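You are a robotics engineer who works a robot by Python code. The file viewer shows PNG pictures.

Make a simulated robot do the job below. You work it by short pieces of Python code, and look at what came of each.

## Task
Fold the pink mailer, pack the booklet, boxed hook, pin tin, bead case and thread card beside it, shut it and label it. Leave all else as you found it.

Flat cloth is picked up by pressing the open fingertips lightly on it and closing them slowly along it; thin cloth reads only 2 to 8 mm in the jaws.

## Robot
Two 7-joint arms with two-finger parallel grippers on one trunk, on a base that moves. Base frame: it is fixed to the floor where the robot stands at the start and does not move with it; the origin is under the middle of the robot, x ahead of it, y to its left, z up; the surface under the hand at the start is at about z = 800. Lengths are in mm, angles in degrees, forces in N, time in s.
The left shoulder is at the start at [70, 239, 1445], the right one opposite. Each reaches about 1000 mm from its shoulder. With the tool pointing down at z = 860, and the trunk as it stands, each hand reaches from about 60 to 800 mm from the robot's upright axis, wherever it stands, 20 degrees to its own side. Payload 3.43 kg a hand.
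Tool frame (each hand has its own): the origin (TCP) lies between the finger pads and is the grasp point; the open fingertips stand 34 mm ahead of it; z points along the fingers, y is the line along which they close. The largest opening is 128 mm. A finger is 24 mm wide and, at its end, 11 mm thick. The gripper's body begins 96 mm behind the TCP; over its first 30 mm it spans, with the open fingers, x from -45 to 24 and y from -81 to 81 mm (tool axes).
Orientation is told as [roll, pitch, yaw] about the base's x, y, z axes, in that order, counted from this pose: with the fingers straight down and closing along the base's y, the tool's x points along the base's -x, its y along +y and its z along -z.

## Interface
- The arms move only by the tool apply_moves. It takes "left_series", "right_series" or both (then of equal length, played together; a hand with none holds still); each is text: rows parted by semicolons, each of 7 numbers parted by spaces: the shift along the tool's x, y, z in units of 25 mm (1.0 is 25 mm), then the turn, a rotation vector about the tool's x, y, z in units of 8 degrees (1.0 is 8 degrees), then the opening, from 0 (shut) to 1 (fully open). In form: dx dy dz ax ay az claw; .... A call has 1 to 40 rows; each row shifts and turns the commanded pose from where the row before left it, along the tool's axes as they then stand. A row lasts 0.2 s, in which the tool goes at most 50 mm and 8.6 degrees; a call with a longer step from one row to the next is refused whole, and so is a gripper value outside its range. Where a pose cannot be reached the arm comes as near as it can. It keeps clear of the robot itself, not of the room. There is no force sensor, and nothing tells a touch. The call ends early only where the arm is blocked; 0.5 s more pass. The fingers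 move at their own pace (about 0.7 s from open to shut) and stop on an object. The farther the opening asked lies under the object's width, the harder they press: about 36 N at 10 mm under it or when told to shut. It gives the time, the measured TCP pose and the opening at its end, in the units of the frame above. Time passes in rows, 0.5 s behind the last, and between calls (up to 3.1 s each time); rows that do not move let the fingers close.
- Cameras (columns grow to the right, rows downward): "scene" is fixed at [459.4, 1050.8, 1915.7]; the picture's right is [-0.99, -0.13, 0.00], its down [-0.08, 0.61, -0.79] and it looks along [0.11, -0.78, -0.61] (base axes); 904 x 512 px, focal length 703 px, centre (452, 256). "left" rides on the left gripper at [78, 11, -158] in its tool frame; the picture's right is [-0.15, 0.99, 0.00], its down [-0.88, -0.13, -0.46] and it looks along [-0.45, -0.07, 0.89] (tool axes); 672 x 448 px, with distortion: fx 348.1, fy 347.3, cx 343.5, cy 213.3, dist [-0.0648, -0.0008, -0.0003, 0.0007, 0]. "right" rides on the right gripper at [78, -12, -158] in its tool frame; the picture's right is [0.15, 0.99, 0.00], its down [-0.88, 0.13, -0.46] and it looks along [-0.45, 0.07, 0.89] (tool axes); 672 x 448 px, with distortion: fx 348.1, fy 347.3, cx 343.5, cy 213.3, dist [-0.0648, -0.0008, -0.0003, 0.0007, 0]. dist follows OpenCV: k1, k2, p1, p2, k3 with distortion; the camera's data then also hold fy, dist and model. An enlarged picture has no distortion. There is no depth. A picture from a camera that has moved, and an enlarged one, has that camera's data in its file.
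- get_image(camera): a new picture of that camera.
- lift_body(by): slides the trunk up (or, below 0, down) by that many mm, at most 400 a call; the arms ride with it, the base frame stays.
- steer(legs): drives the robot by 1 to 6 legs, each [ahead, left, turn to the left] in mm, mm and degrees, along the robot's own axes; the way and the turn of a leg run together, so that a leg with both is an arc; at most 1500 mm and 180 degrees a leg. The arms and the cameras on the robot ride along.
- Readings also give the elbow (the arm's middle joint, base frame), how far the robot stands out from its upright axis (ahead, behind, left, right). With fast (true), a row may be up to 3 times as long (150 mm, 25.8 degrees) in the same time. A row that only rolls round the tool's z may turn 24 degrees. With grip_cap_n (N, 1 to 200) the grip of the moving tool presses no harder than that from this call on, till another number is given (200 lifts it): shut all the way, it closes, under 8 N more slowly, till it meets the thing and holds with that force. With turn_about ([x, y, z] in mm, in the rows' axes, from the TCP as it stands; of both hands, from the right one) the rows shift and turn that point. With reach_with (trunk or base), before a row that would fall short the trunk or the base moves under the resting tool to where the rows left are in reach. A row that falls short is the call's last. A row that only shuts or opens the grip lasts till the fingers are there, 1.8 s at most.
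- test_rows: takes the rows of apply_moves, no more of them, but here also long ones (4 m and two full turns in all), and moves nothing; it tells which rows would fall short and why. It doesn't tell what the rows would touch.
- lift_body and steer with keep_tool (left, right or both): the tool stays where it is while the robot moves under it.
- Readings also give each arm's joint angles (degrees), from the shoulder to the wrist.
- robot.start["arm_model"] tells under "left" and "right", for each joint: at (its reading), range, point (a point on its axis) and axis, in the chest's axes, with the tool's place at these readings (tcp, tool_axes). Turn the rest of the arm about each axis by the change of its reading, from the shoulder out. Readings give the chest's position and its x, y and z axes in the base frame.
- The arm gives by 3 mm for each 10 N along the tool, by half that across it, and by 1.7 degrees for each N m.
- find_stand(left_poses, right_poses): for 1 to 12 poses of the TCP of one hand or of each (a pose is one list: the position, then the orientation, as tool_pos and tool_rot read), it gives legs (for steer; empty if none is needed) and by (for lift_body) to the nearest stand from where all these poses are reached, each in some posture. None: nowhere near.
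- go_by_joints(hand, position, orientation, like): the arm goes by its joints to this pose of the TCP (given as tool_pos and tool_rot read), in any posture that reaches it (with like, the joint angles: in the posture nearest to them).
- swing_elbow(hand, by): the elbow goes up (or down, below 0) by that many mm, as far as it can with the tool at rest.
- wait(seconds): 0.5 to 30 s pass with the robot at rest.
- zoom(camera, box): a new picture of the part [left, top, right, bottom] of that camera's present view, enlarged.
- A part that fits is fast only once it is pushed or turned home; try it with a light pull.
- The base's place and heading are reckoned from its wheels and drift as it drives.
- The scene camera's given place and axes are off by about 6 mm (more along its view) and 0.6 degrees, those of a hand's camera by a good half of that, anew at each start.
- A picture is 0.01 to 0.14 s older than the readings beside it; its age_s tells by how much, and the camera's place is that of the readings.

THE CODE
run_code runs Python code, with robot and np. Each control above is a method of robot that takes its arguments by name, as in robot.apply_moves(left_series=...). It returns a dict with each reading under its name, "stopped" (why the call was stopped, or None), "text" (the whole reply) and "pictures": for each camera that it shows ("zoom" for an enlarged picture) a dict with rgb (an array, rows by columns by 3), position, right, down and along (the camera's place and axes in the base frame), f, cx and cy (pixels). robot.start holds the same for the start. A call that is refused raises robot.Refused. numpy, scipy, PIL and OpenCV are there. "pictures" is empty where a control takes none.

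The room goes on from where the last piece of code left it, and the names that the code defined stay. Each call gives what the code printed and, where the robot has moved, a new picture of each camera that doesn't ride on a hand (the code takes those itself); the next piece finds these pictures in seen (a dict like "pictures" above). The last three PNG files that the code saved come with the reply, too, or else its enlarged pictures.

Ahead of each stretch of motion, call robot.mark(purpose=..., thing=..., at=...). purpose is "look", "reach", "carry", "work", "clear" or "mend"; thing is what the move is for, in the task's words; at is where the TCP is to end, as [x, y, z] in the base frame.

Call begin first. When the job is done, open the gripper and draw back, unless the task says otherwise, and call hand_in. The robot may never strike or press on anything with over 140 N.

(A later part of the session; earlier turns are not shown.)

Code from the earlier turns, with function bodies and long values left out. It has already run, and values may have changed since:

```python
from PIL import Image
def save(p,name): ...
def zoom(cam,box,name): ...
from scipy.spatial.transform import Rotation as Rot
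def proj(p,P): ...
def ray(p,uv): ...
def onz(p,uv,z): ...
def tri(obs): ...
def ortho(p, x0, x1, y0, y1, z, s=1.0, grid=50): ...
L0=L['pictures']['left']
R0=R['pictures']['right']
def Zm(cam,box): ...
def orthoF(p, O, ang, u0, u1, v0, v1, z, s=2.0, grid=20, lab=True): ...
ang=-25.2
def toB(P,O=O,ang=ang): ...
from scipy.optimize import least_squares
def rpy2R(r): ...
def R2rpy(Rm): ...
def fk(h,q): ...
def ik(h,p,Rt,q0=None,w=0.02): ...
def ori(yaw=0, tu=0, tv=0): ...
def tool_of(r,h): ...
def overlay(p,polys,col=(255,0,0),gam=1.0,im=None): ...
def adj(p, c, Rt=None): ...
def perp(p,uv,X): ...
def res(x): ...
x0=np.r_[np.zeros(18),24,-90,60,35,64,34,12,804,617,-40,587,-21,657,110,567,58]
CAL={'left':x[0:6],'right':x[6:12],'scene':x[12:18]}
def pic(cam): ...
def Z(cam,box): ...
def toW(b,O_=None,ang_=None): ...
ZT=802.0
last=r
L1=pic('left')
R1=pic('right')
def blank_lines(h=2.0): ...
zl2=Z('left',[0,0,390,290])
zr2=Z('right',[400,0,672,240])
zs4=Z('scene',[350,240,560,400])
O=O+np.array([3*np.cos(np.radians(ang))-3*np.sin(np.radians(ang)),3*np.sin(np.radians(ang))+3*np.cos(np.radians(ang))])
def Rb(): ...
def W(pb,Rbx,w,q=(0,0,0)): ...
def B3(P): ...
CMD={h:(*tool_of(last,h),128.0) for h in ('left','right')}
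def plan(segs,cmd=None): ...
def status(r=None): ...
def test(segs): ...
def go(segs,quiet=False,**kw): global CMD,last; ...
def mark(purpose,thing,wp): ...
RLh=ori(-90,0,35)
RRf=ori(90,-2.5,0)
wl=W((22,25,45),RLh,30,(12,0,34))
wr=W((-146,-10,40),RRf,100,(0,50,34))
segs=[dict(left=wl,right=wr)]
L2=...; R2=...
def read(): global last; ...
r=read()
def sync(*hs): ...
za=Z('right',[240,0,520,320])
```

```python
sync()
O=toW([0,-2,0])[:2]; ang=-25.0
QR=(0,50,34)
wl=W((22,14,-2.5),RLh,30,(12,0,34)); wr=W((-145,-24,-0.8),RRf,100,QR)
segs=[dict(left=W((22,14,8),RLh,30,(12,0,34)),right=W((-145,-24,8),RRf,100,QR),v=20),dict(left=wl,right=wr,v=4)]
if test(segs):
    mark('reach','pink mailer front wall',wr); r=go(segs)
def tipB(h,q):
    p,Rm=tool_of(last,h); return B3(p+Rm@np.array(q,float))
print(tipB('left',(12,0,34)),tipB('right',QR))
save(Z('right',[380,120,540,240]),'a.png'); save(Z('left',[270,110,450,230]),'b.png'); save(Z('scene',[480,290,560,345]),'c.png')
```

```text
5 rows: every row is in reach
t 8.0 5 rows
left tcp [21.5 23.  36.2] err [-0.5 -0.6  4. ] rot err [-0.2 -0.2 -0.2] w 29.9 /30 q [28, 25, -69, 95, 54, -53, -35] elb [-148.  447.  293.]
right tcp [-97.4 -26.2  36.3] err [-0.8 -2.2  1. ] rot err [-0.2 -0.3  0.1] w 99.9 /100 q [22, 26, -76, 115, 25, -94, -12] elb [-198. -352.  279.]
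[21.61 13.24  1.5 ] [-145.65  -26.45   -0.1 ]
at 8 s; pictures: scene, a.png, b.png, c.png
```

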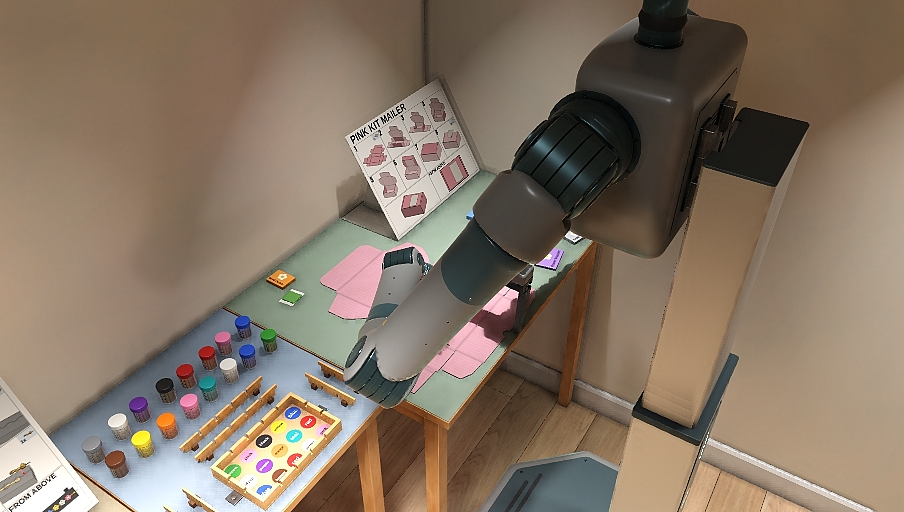

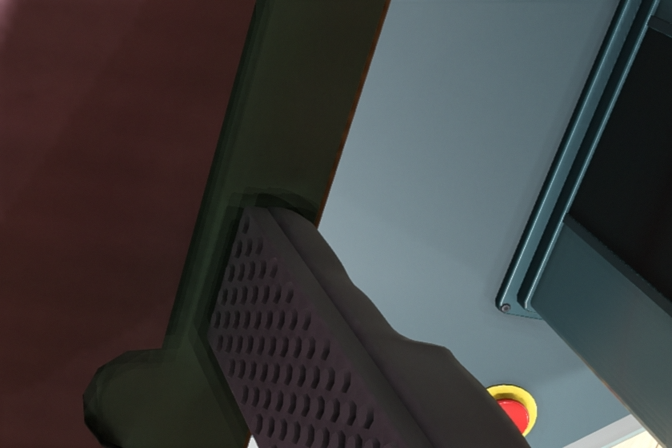

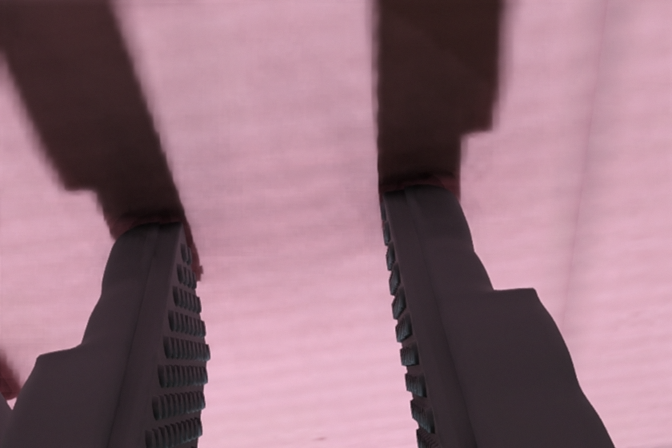

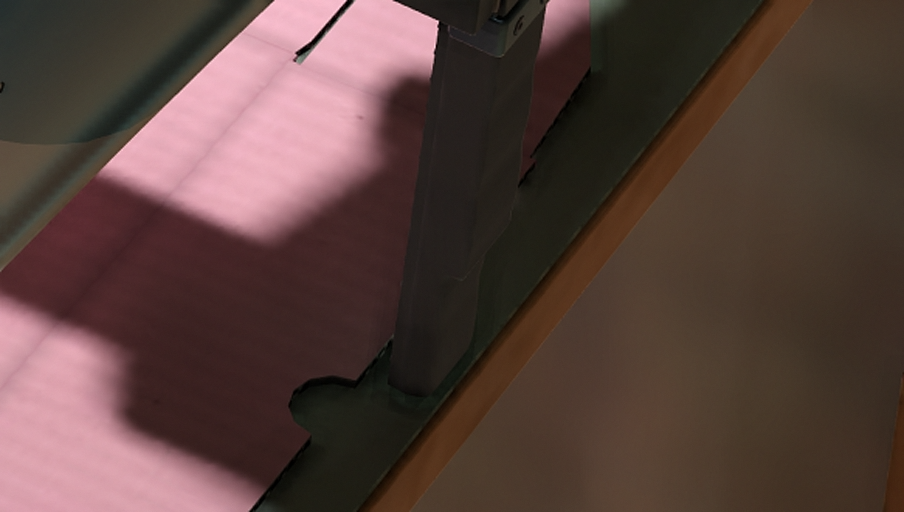

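```python
def camA(p):
    A=np.stack([p['right'],p['down'],p['along']],1); U_,_,V_=np.linalg.svd(A); return U_@V_
MOUNT={}
for h,p in (('left',L0),('right',R0)):
    pt,Rt=tool_of(robot.start,h); MOUNT[h]=(Rt.T@(p['position']-pt),Rt.T@camA(p))
print(MOUNT)
def now(h):
    p=robot.get_image(camera=h)['pictures'][h]; Rt=camA(p)@MOUNT[h][1].T
    return p['position']-Rt@MOUNT[h][0],Rt
def rest(*hq):
    for h,q in hq:
        p,Rm=now(h); pc,Rc,w=CMD[h]; q=np.array(q,float)
        print(h,'pt',B3(p+Rm@q).round(2),'cmd',B3(pc+Rc@q).round(2),'rot err',np.degrees(Rb().T@Rot.from_matrix(Rm@Rc.T).as_rotvec()).round(2))
rest(('left',(12,0,34)),('right',QR))
rest(('left',(12,0,34)),('right',QR))
print(robot.get_image(camera='left')['text'])
pz=Z('right',[380,120,540,240])
Image.fromarray((255*(orthoF(pz,O,ang,-170,-120,-60,20,803,12,grid=5)/255.)**0.4).astype(np.uint8)).save('a.png')
```

```text
{'left': (array([  78.22,   12.98, -158.11]), array([[-0.15, -0.88, -0.45],
       [ 0.99, -0.13, -0.07],
       [ 0.  , -0.45,  0.89]])), 'right': (array([  78.13,  -11.46, -158.95]), array([[ 0.15, -0.88, -0.45],
       [ 0.99,  0.13,  0.07],
       [ 0.  , -0.46,  0.89]]))}
left pt [19.28 10.83  2.62] cmd [22.  14.  -2.5] rot err [-0.33 -0.12 -0.11]
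right pt [-146.85  -24.19   -0.17] cmd [-145.   -24.    -0.8] rot err [-0.31 -0.32  0.01]
left pt [19.28 10.83  2.62] cmd [22.  14.  -2.5] rot err [-0.33 -0.12 -0.11]
right pt [-146.85  -24.19   -0.17] cmd [-145.   -24.    -0.8] rot err [-0.31 -0.32  0.01]
taken
at 8 s; pictures: a.png
```

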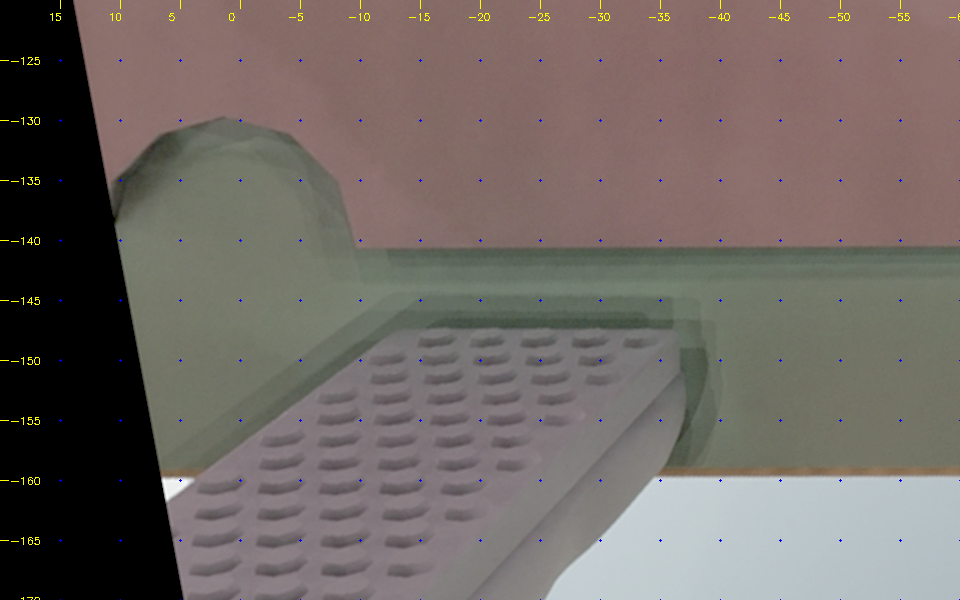

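```python
def unadj(p,c):
    B=camA(p); A=B@Rot.from_rotvec(np.radians(c[3:6])).as_matrix().T
    return p['position']-A@np.array(c[:3]),A
Ln=pic('left');Rn=pic('right')
hist={'left':[((639.3,148.2,987.1),(0.1,-0.1,0),adj(L0,CAL['left'])),((892.6,-72.4,986.8),(0.2,0.2,-25.6),L1),((645.5,-127.3,880.3),(0.2,-35,-115.2),L2),(last['left_tool_pos'],last['left_tool_rot'],Ln)],
'right':[((497.5,-376.7,984.9),(0.1,0.2,-0.1),adj(R0,CAL['right'])),((535.6,-485.6,985.6),(0.1,0.1,-25.6),R1),((519.4,-116.8,877.6),(-2.3,0,64.9),R2),(last['right_tool_pos'],last['right_tool_rot'],Rn)]}
for h in hist:
    for p,rp,c in hist[h]:
        cp,A=unadj(c,CAL[h]); Rt=rpy2R(rp)
        print(h,Rt.T@(cp-np.array(p)),np.degrees(Rot.from_matrix((Rt.T@A)@MOUNT[h][1].T).as_rotvec()))
np.set_printoptions(precision=4); print(MOUNT); np.set_printoptions(precision=2)
print(robot.start['pictures'].keys())
```

```text
left [  78.22   12.98 -158.11] [-0.  0.  0.]
left [  78.81   11.84 -157.49] [ 0.12 -0.3   0.05]
left [  76.78   11.74 -158.83] [ 0.05 -0.25  0.05]
left [  76.04   10.55 -157.5 ] [-0.   -0.13 -0.09]
right [  78.13  -11.46 -158.95] [0. 0. 0.]
right [  77.51   -9.78 -158.88] [-0.14  0.17  0.07]
right [  77.18  -10.47 -160.41] [-0.01  0.05 -0.03]
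right [  75.56  -10.08 -159.13] [0.02 0.12 0.09]
{'left': (array([  78.2241,   12.976 , -158.1144]), array([[-0.1467, -0.8822, -0.4475],
       [ 0.9892, -0.1307, -0.0667],
       [ 0.0004, -0.4524,  0.8918]])), 'right': (array([  78.1349,  -11.458 , -158.9485]), array([[ 0.1467, -0.8794, -0.4529],
       [ 0.9892,  0.1312,  0.0656],
       [ 0.0017, -0.4576,  0.8892]]))}
dict_keys(['scene', 'right', 'left'])
at 8 s; pictures: none, as the robot has not moved
```

```python
for h,s in (('left',1),('right',-1)):
    az=np.radians(8.435)*s; el=np.radians(27.05)
    rt=np.array([-np.sin(az),np.cos(az),0]); rad=np.array([np.cos(az),np.sin(az),0])
    al=-np.sin(el)*rad+np.cos(el)*np.array([0,0,1]); dn=np.cross(al,rt)
    MOUNT[h]=(np.array([78.1,11.55*s,-158.2]),np.stack([rt,dn,al],1))
def pose_from(h,cp,A):
    Rt=A@MOUNT[h][1].T; return cp-Rt@MOUNT[h][0],Rt
P0={h:pose_from(h,p['position'],camA(p)) for h,p in (('left',L0),('right',R0))}
for h in hist:
    for p,rp,c in hist[h]:
        pp,Rt=pose_from(h,*unadj(c,CAL[h])); print(h,B3(pp),'reading-cam',Rb().T@(np.array(p)-pp),R2rpy(Rt))
print('cmd2 left',B3(np.array([645.5,-127.3,880.3]))-np.array([-1,2,-1.4]),'right',B3(np.array([519.4,-116.8,877.6]))-np.array([-0.1,2.5,-0.5]))
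print('cmd3 in the old reference',B3(CMD['left'][0])-np.array([-1,2,-1.4]),B3(CMD['right'][0])-np.array([-0.1,2.5,-0.5]))
_to=tool_of
def tool_of(r,h):
    if r is robot.start: return P0[h]
    return np.array(r[h+'_tool_pos']),rpy2R(r[h+'_tool_rot'])
s=least_squares(res,x0); x=s.x
print(x[:6],x[6:12],x[12:18],x[18:26],x[26:],np.sqrt(np.mean(s.fun**2)))
```

```text
left [-102.03  286.75  184.81] reading-cam [ 1.1  -1.07  0.29] [ 0.1   0.05 -0.  ]
left [221.54 192.69 184.31] reading-cam [0.33 0.11 0.49] [  0.08   0.06 -25.65]
left [21.1  37.77 79.84] reading-cam [ 0.02  0.85 -1.54] [   0.18  -35.1  -115.26]
left [20.66 20.98 36.75] reading-cam [ 0.88  2.06 -0.55] [   0.15  -35.17 -115.2 ]
right [  -7.11 -249.85  183.9 ] reading-cam [-0.5  -0.12 -1.  ] [ 0.03  0.01 -0.1 ]
right [  73.63 -330.71  184.33] reading-cam [-0.69 -1.85 -0.73] [  0.17   0.08 -25.67]
right [-98.67  -3.85  77.95] reading-cam [ 1.07 -1.31 -2.35] [-2.36 -0.14 64.94]
right [-98.53 -23.47  37.26] reading-cam [ 1.16 -2.76 -0.96] [-2.89  0.12 65.02]
cmd2 left [22.12 36.62 79.7 ] right [-97.5   -7.66  76.1 ]
cmd3 in the old reference [23.   21.67 33.63] [-96.43 -26.5   35.85]
[-2.29  1.54  1.07  0.2  -0.11 -0.07] [-2.84  1.4   4.5  -0.17  0.24 -0.38] [ 1.43  0.99 -0.33 -0.16  0.22 -0.15] [  21.65 -104.41   55.26   30.35   65.15   33.7    11.74  803.9 ] [617.14 -43.38 587.95 -23.99 656.98 106.76 567.9   54.39] 0.5802215573849483
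at 8 s; pictures: none, as the robot has not moved
```

```python
CAL={'left':x[0:6],'right':x[6:12],'scene':x[12:18]}
def arcF(th,pre=0.0,dh=0.0):
    t=np.radians(th); return (-137.4+71-(71*np.cos(t)+1.5*np.sin(t))+pre,-24,-1.2+71*np.sin(t)+1.5*(1-np.cos(t))+dh)
segs=[dict(right=W((-143,-24,-2.6),RRf,100,QR)),dict(right=W((-139.5,-24,-2.6),RRf,100,QR)),dict(right=W((-137.4,-24,-2.3),RRf,100,QR),n=2)]
for th in (2,5,10,16,23,30): segs.append(dict(right=W(arcF(th),RRf,100,QR)))
mark('work','pink mailer front wall',segs[-1]['right']); r=go(segs)
rest(('left',(12,0,34)),('right',QR))
save(pic('right'),'a.png'); save(pic('left'),'b.png'); save(Z('scene',[430,270,570,390]),'c.png')
```

```text
t 10.4 10 rows
left tcp [21.9 22.9 36.2] err [-0.1 -0.8  4. ] rot err [-0.2 -0.2 -0.1] w 29.8 /30 q [28, 25, -69, 95, 54, -53, -35] elb [-148.  447.  293.]
right tcp [-80.4 -25.   72.1] err [-0.2 -1.   1.5] rot err [-0.2 -0.3  0. ] w 99.9 /100 q [25, 26, -74, 119, 28, -98, -12] elb [-180. -354.  286.]
left pt [21.17 11.05  2.  ] cmd [22.  14.  -2.5] rot err [-0.19 -0.14 -0.06]
right pt [-128.9   -24.82   36.69] cmd [-128.64  -24.     34.5 ] rot err [-0.14 -0.34 -0.06]
at 10 s; pictures: scene, a.png, b.png, c.png
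```

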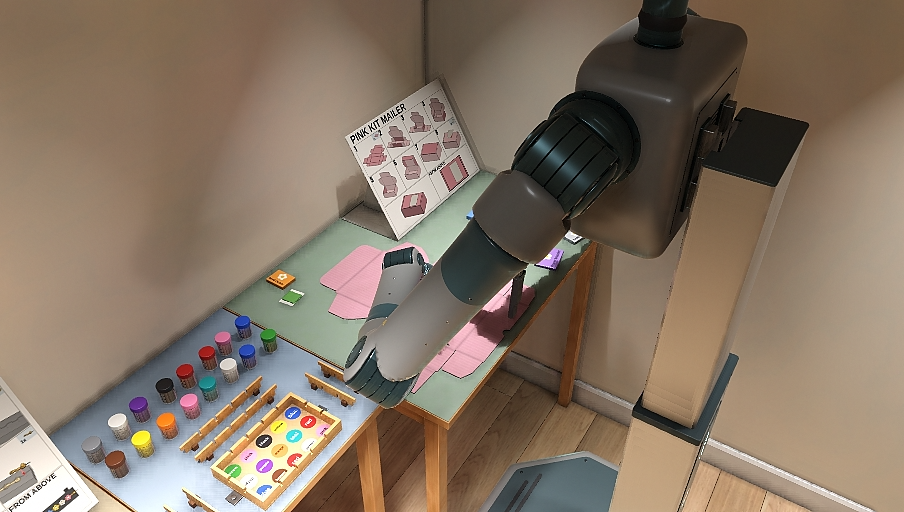

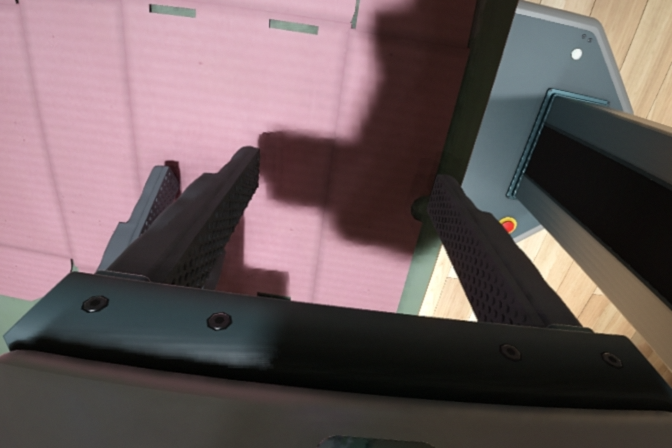

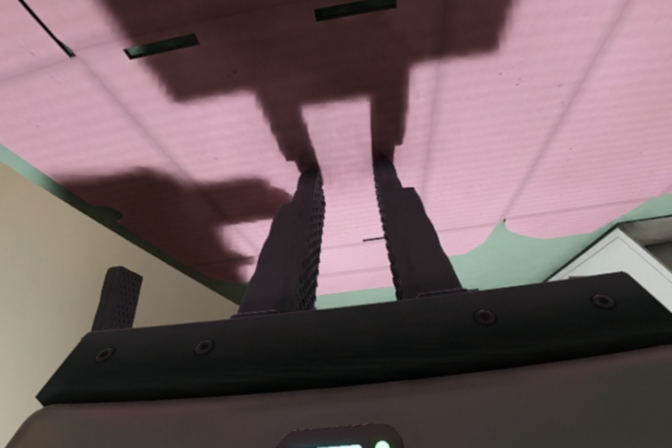

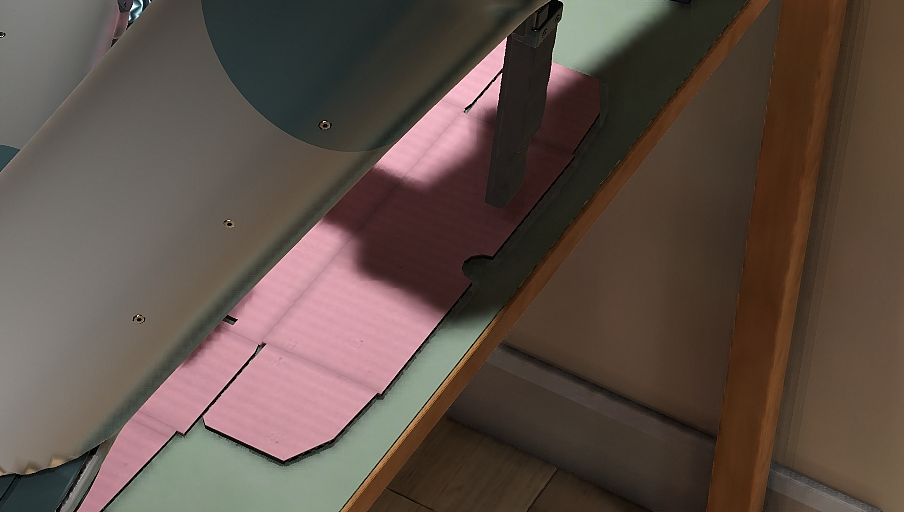

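```python
zsA=Z('scene',[350,240,560,400])
d=np.abs(zsA['rgb'].astype(int)-zs4['rgb'].astype(int)).sum(-1)
Image.fromarray(np.vstack([zs4['rgb'][200:512,330:800],zsA['rgb'][200:512,330:800]]).repeat(2,0).repeat(2,1)).save('a.png')
pz=Z('scene',[435,335,505,385]); save(pz,'b.png')
Rn=pic('right')
Image.fromarray((255*(orthoF(Rn,O,ang,-180,80,-120,140,804,4,grid=10)/255.)**0.6).astype(np.uint8)).save('c.png')
```

```text
at 10 s; pictures: a.png, b.png, c.png
```

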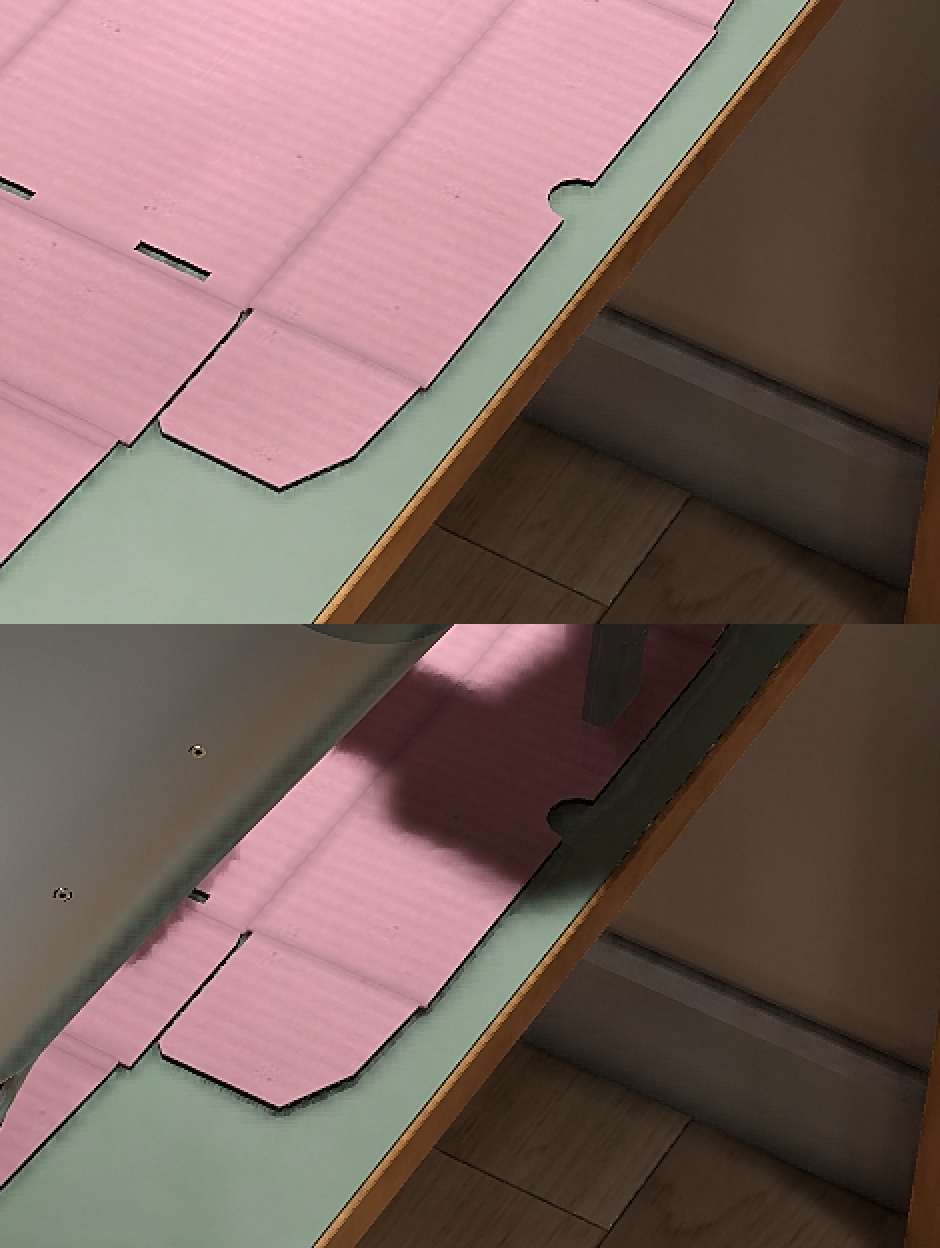

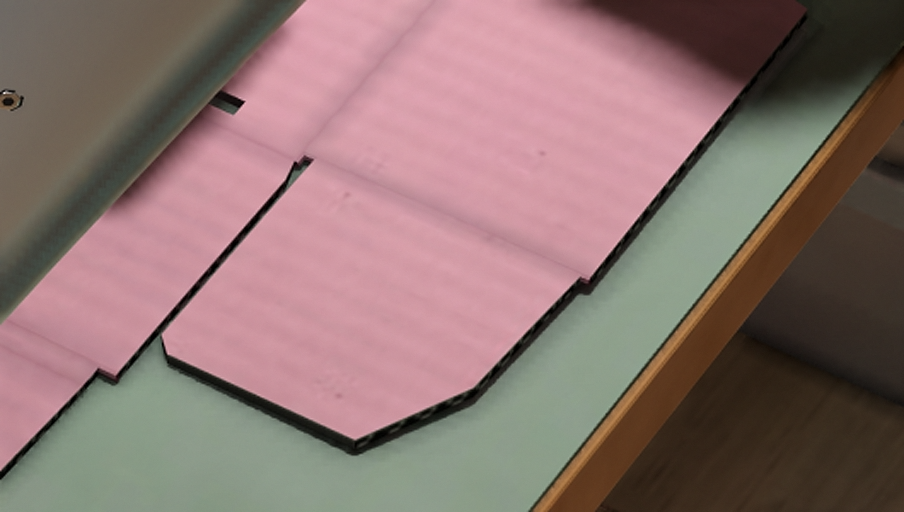

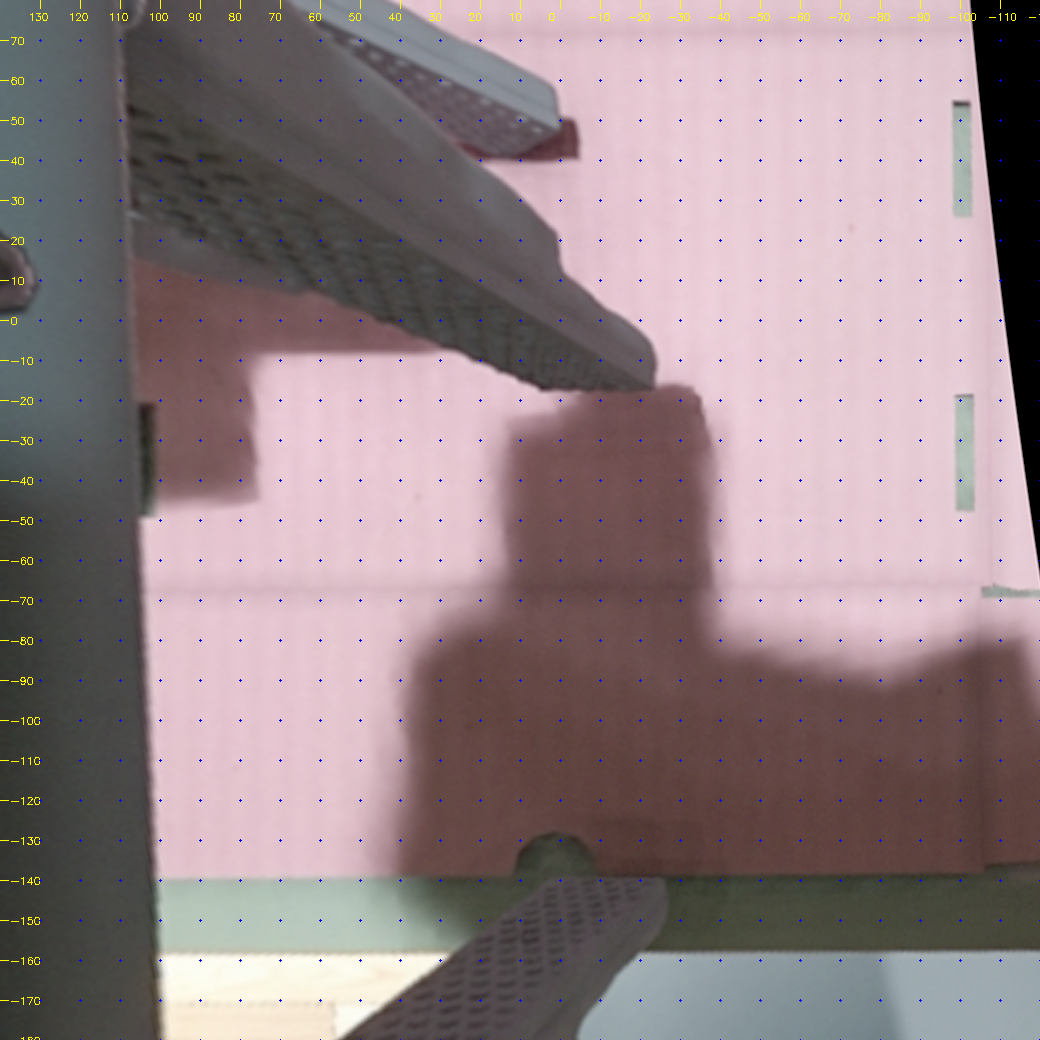

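```python
wl=W((22,14,-4.0),RLh,30,(12,0,34))
segs=[dict(right=W((-143,-24,14),RRf,100,QR),left=wl),dict(right=W((-143,-24,2),RRf,100,QR)),dict(right=W((-140.5,-24,-1.7),RRf,100,QR))]
mark('mend','pink mailer front wall',segs[-1]['right']); r=go(segs)
def grip(h,w,cap=None,n=1):
    p,Rm,_=CMD[h]; kw={} if cap is None else dict(grip_cap_n=cap)
    return go([{h:(p,Rm,float(w)),'n':n,'jump':True}],quiet=True,**kw)
r=grip('right',88,cap=6); print(r['time_s'],r['right_gripper_width'])
zz=Z('right',[360,120,520,240])
def arcT(th,w=88):
    t=np.radians(th); return W((-140.5+71*(1-np.cos(t)),-24,-1.0+71*np.sin(t)),RRf,w,QR)
if r['right_gripper_width']>91:
    segs=[dict(right=arcT(th)) for th in (4,12,22,33)]
    mark('work','pink mailer front wall',segs[-1]['right']); r=go(segs)
    wnow=r['right_gripper_width']
save(zz,'a.png'); save(pic('right'),'b.png'); save(Z('scene',[430,270,570,390]),'c.png')
```

```text
t 11.4 3 rows
left tcp [22.  23.  36.1] err [-0.  -0.6  5.4] rot err [-0.3 -0.2 -0.1] w 29.8 /30 q [28, 26, -69, 95, 54, -53, -35] elb [-148.  447.  293.]
right tcp [-92.8 -25.6  36.5] err [-0.8 -1.6  2.1] rot err [-0.2 -0.3  0.1] w 99.9 /100 q [22, 26, -76, 115, 25, -94, -13] elb [-194. -354.  277.]
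12.7 89.0
at 13 s; pictures: scene, a.png, b.png, c.png
```

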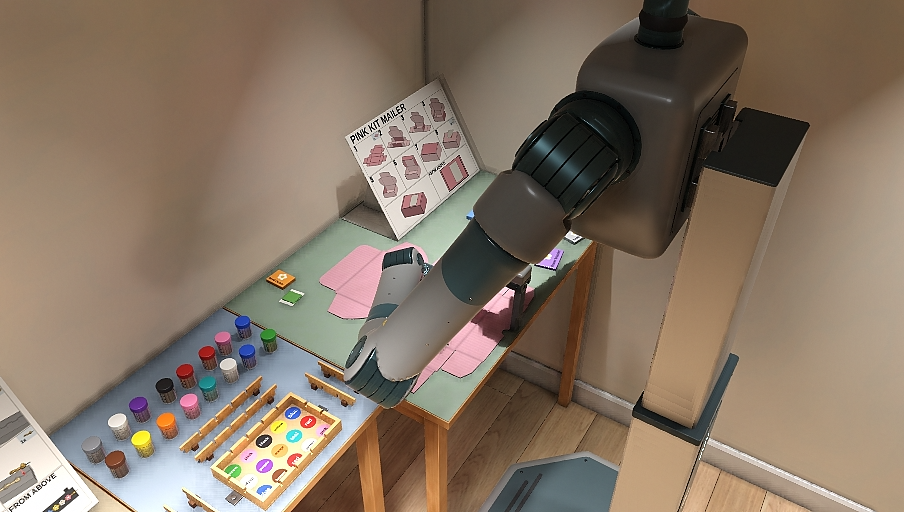

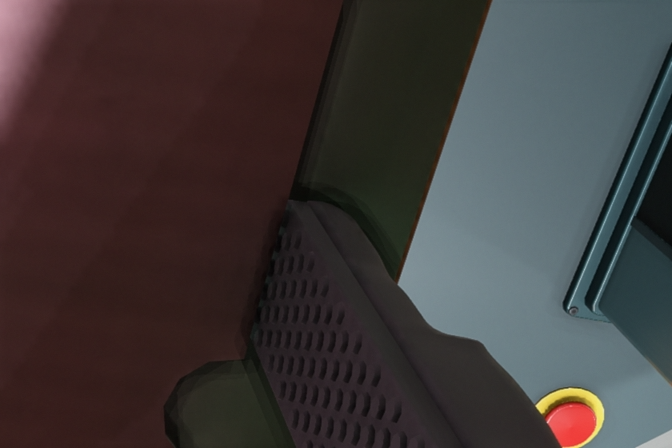

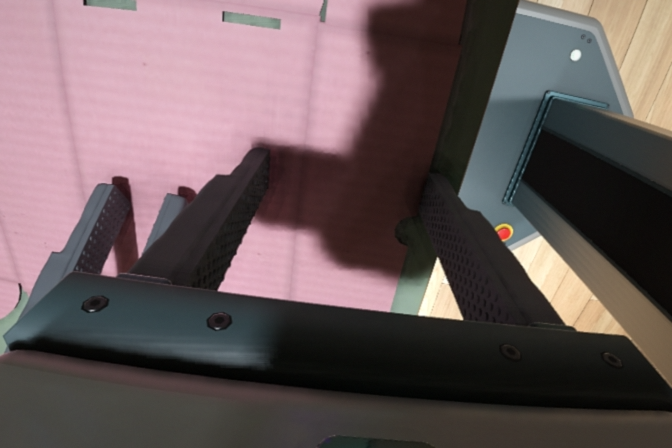

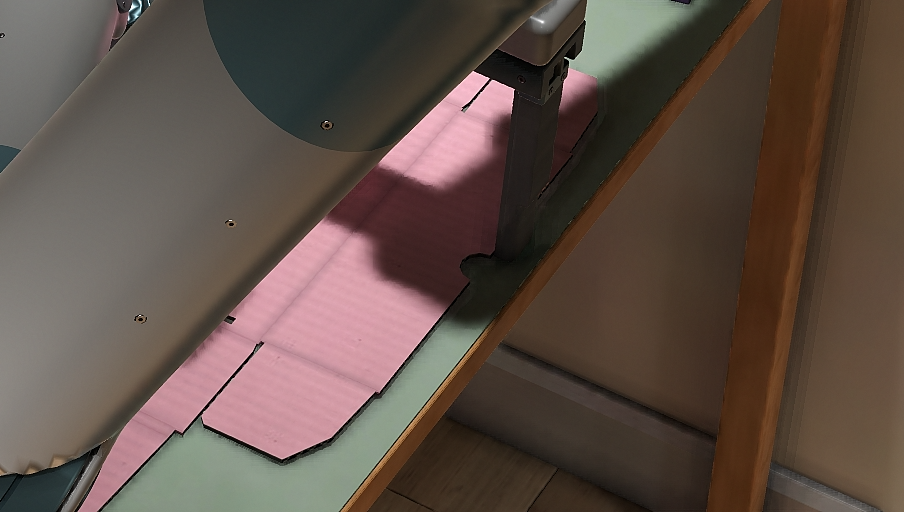

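```python
status(); rest(('left',(12,0,34)),('right',(0,44.5,34)))
Rn=pic('right'); pz=Z('right',[360,120,520,260])
Image.fromarray((255*(orthoF(pz,O,ang,-170,-120,-60,20,804,12,grid=5)/255.)**0.4).astype(np.uint8)).save('a.png')
Image.fromarray((255*(orthoF(Rn,O,ang,-180,80,-120,140,804,4,grid=10)/255.)**0.6).astype(np.uint8)).save('c.png')
```

```text
left tcp [22.7 23.  35.9] err [ 0.7 -0.7  5.2] rot err [-0.3 -0.2 -0.1] w 29.6 /30 q [28, 26, -69, 95, 54, -53, -35] elb [-148.  447.  293.]
right tcp [-94.3 -26.9  34.2] err [-2.3 -2.9 -0.2] rot err [-0.2  0.3 -0. ] w 89.0 /88 q [22, 26, -76, 114, 26, -94, -13] elb [-194. -354.  277.]
left pt [21.89 11.97  0.33] cmd [22. 14. -4.] rot err [-0.35 -0.18 -0.1 ]
right pt [-137.48  -24.57    0.82] cmd [-135.01  -24.     -1.46] rot err [-0.2   0.18 -0.04]
at 13 s; pictures: a.png, c.png
```

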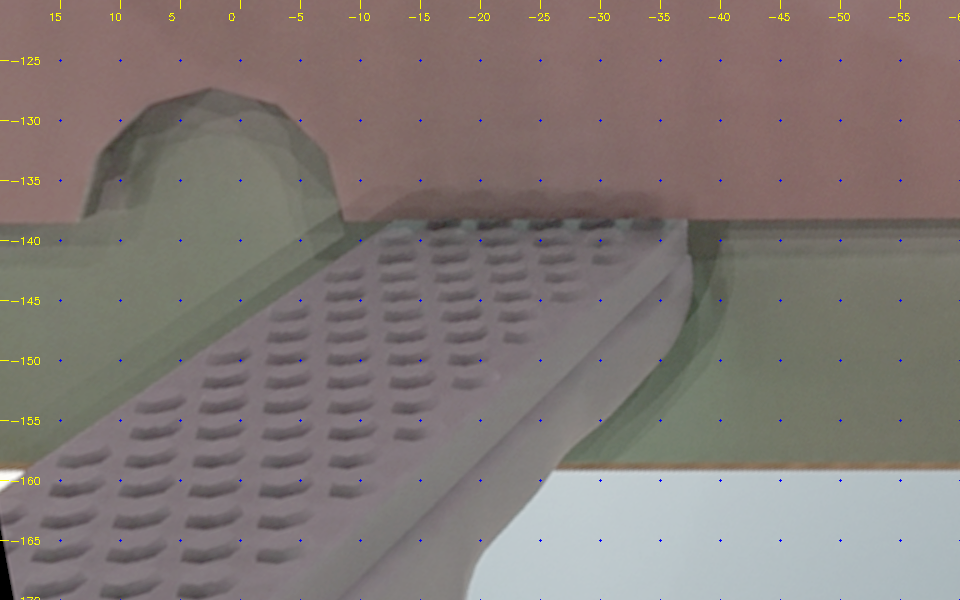

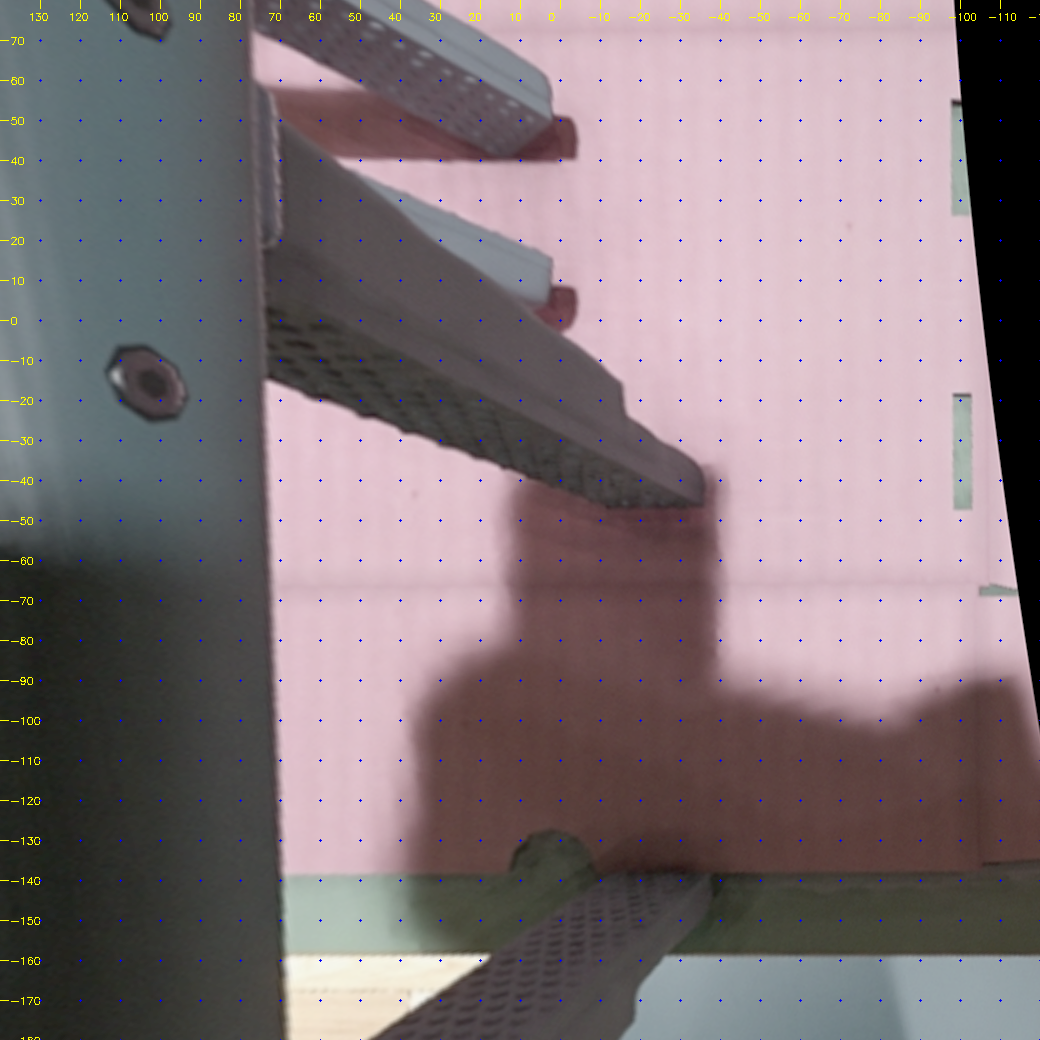

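```python
segs=[dict(right=arcT(th)) for th in (5,14,25,36)]
mark('work','pink mailer front wall',segs[-1]['right']); r=go(segs)
save(pic('right'),'b.png'); save(Z('scene',[430,270,570,390]),'c.png')
```

```text
t 13.9 4 rows
left tcp [22.8 23.  35.9] err [ 0.8 -0.6  5.2] rot err [-0.3 -0.2 -0.2] w 29.6 /30 q [28, 26, -69, 95, 54, -53, -35] elb [-148.  447.  293.]
right tcp [-79.9 -24.8  77.5] err [-1.5 -0.8  0.6] rot err [-0.1 -0.1 -0.3] w 88.1 /88 q [25, 26, -74, 119, 29, -99, -12] elb [-179. -348.  285.]
at 14 s; pictures: scene, b.png, c.png
```

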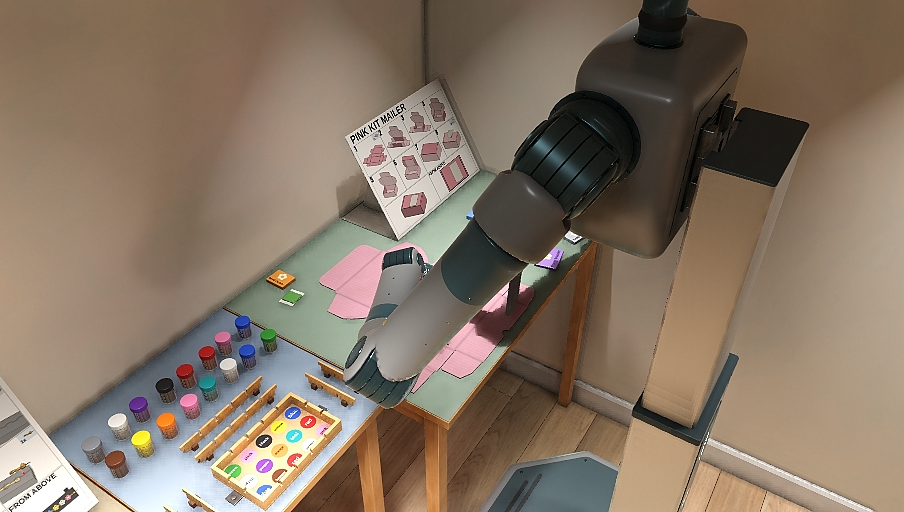

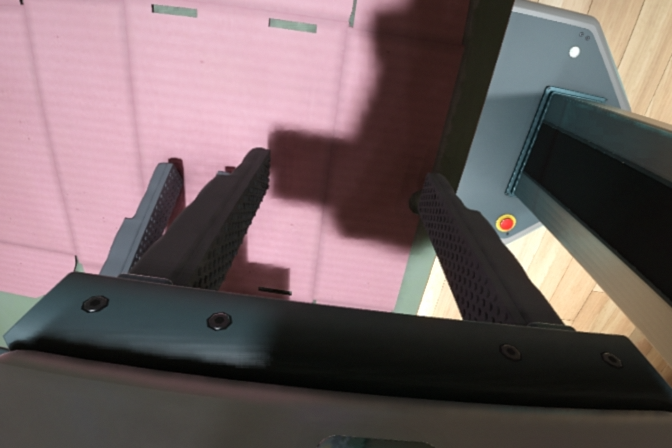

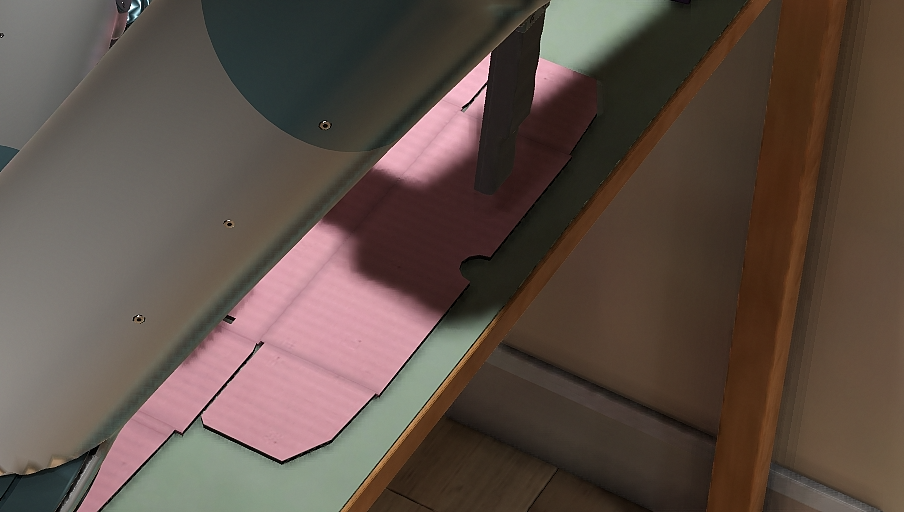

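```python
segs=[dict(right=W((-143,-24,14),RRf,100,QR),jump=True),dict(right=W((-142,-24,2),RRf,100,QR)),dict(right=W((-139.5,-24,-2.0),RRf,100,QR))]
mark('mend','pink mailer front wall',segs[-1]['right']); r=go(segs,grip_cap_n=200)
r=grip('right',80,cap=6); print(r['time_s'],r['right_gripper_width']); status()
BOXS=[435,335,505,385]
z0=Z('scene',BOXS)
if r['right_gripper_width']>84:
    segs=[dict(right=W((-139.2,-24,7),RRf,80,QR),n=2)]
    mark('work','pink mailer front wall',segs[-1]['right']); r=go(segs)
z1=Z('scene',BOXS); save(z0,'a.png'); save(z1,'b.png')
pz=Z('right',[360,120,520,260]); Image.fromarray((255*(pz['rgb']/255.)**0.45).astype(np.uint8)).save('c.png')
```

```text
t 14.9 3 rows
left tcp [22.8 23.  35.9] err [ 0.8 -0.6  5.2] rot err [-0.3 -0.2 -0.1] w 29.7 /30 q [28, 26, -69, 95, 54, -53, -35] elb [-148.  447.  293.]
right tcp [-92.2 -24.8  36.7] err [-1.2 -0.8  2.6] rot err [-0.1 -0.1 -0.3] w 100.3 /100 q [22, 26, -76, 114, 25, -94, -13] elb [-197. -349.  276.]
16.6 81.3
left tcp [23.  21.6 34.8] err [ 1.  -2.1  4.1] rot err [-0.4 -0.4 -0. ] w 29.6 /30 q [28, 26, -69, 95, 54, -53, -35] elb [-148.  447.  293.]
right tcp [-95.1 -25.3  34.8] err [-4.  -1.3  0.7] rot err [-0.2  0.4  0.2] w 81.3 /80 q [22, 26, -76, 115, 26, -94, -13] elb [-194. -352.  276.]
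at 17 s; pictures: scene, a.png, b.png, c.png
```

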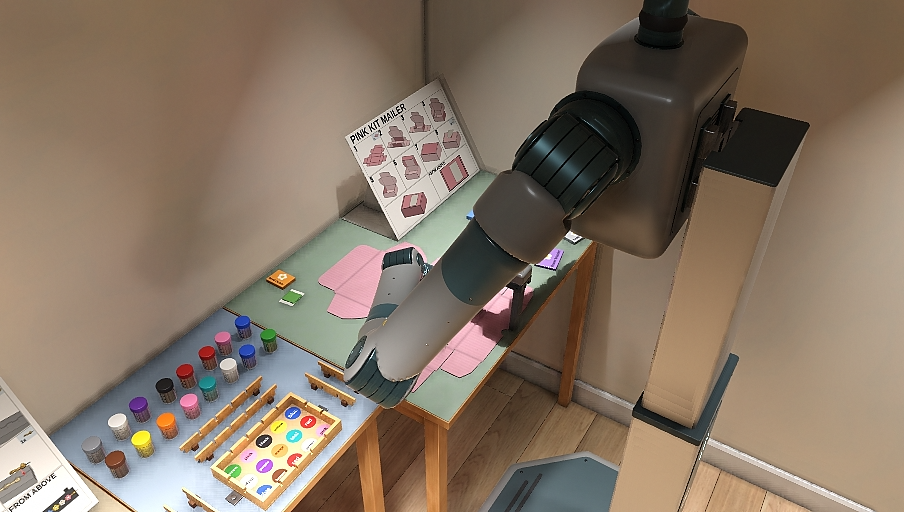

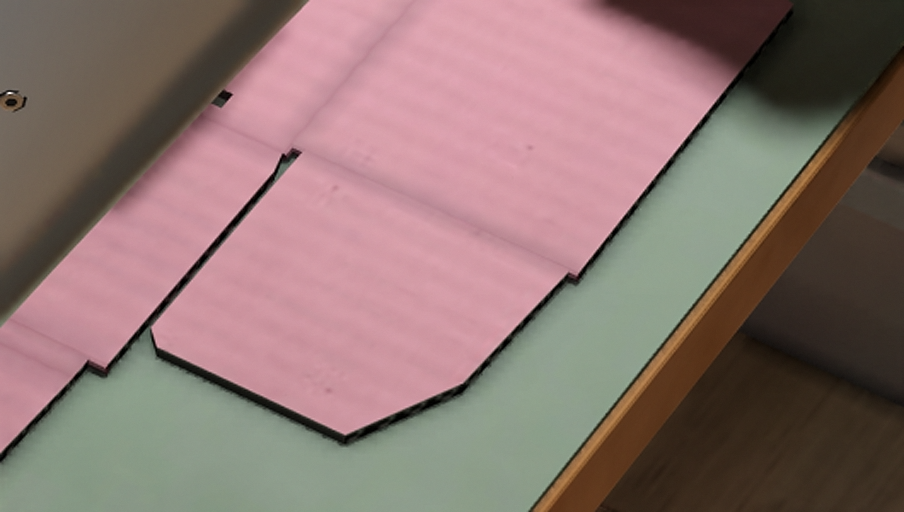

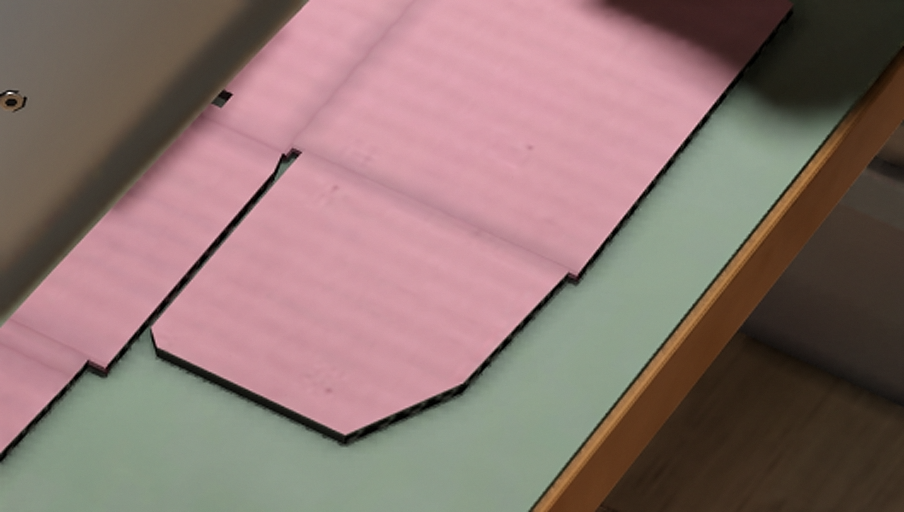

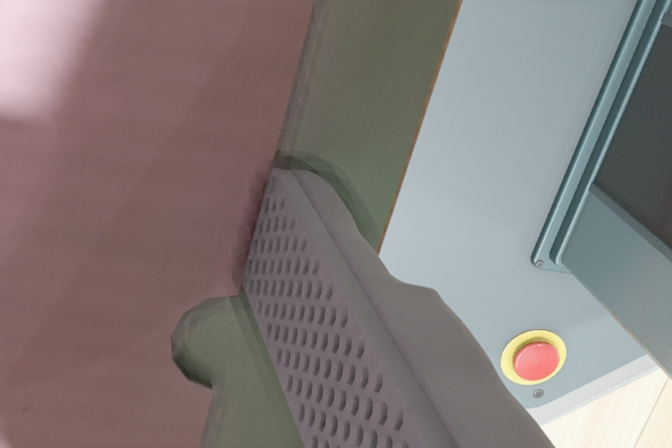

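```python
segs=[dict(right=W((-139.2,-24,7),RRf,80,QR),n=2)]
mark('work','pink mailer front wall',segs[-1]['right']); r=go(segs)
z1=Z('scene',BOXS); save(z1,'b.png')
pz=Z('right',[360,120,520,260]); Image.fromarray((255*(pz['rgb']/255.)**0.45).astype(np.uint8)).save('c.png')
pz=Z('scene',[485,305,545,345]); Image.fromarray((255*(pz['rgb']/255.)**0.45).astype(np.uint8)).save('a.png')
```

```text
t 17.5 2 rows
left tcp [23.  21.5 34.8] err [ 1.  -2.2  4.1] rot err [-0.3 -0.2 -0. ] w 29.6 /30 q [28, 26, -69, 95, 54, -53, -35] elb [-148.  447.  293.]
right tcp [-92.2 -25.7  43.9] err [-1.5 -1.7  0.8] rot err [-0.  -0.2  0. ] w 80.3 /80 q [23, 26, -76, 116, 26, -95, -13] elb [-193. -352.  281.]
at 17 s; pictures: scene, b.png, c.png, a.png
```

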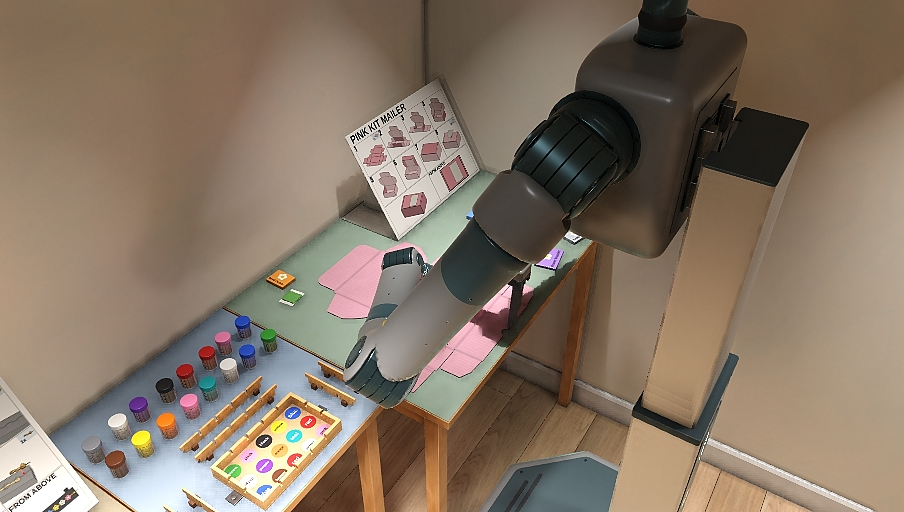

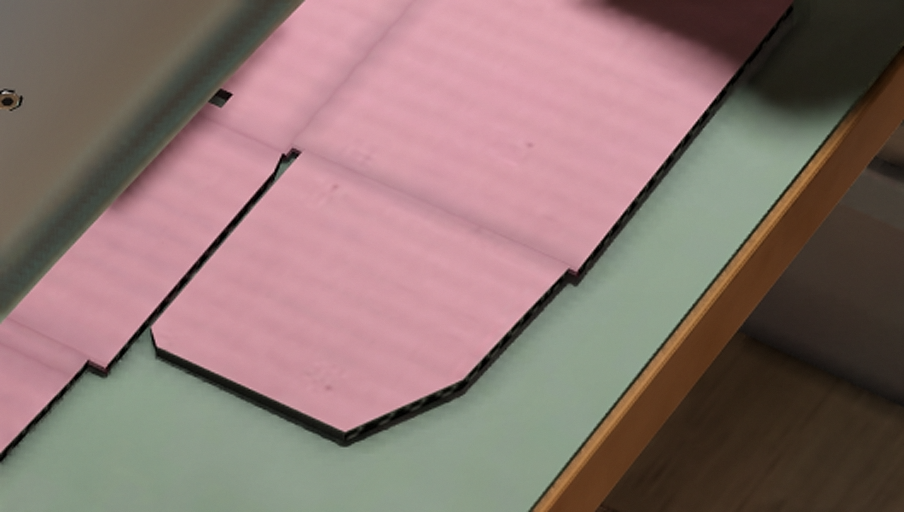

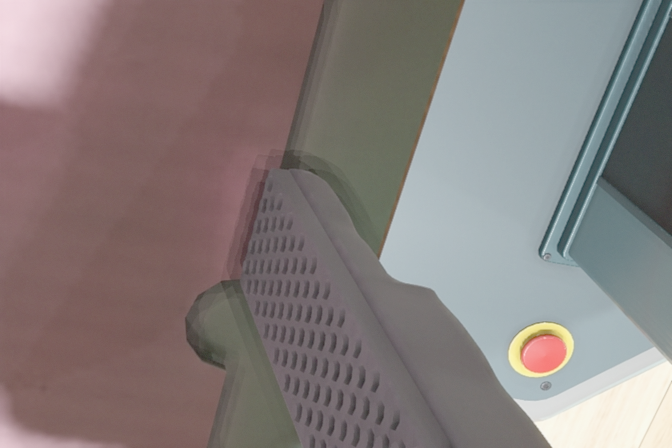

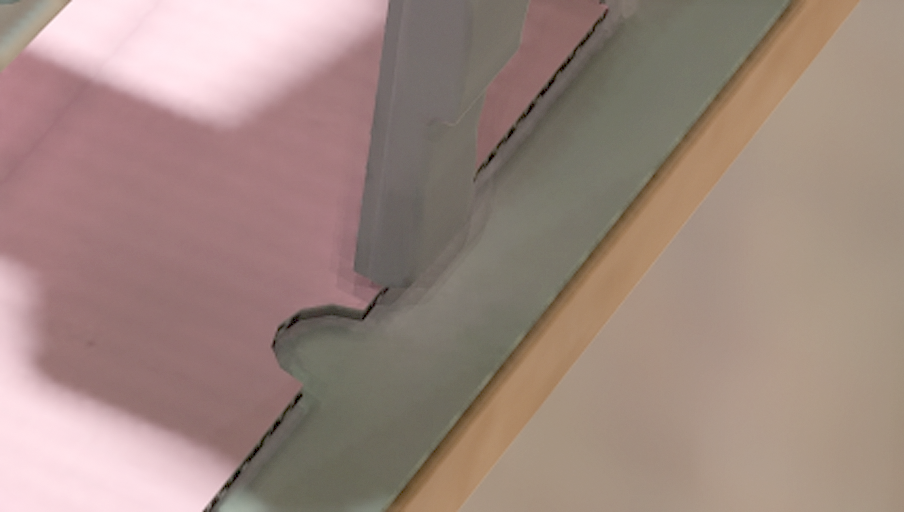

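```python
RR30=ori(90,-30,0); Q40=(0,21.2,34)
segs=[dict(right=W((-150,-24,22),ori(90,-10,0),70,(0,36,34)),left=W((16,14,-3.5),RLh,30,(12,0,34)),n=2),
      dict(right=W((-200,-24,14),RR30,40,Q40),left=W((-27,14,-3.5),RLh,30,(12,0,34)),n=5)]
if test(segs):
    mark('mend','pink mailer',segs[-1]['left']); r=go(segs,grip_cap_n=200)
Rn=pic('right'); save(Rn,'a.png'); save(Z('scene',[380,260,580,410]),'b.png')
Image.fromarray((255*(orthoF(Rn,O,ang,-220,40,-140,140,804,3.5,grid=10)/255.)**0.6).astype(np.uint8)).save('c.png')
```

```text
7 rows: every row is in reach
t 19.5 7 rows
left tcp [-25.6  20.9  35.8] err [ 1.4 -2.7  4.6] rot err [-0.3 -0.2 -0. ] w 29.3 /30 q [24, 27, -70, 102, 48, -53, -30] elb [-176.  455.  286.]
right tcp [-198.3  -24.    56. ] err [0.4 0.  2. ] rot err [-0.3 -0.3 -0.1] w 40.2 /40 q [9, 28, -96, 125, -24, -99, 1] elb [-292. -363.  254.]
at 19 s; pictures: scene, a.png, b.png, c.png
```

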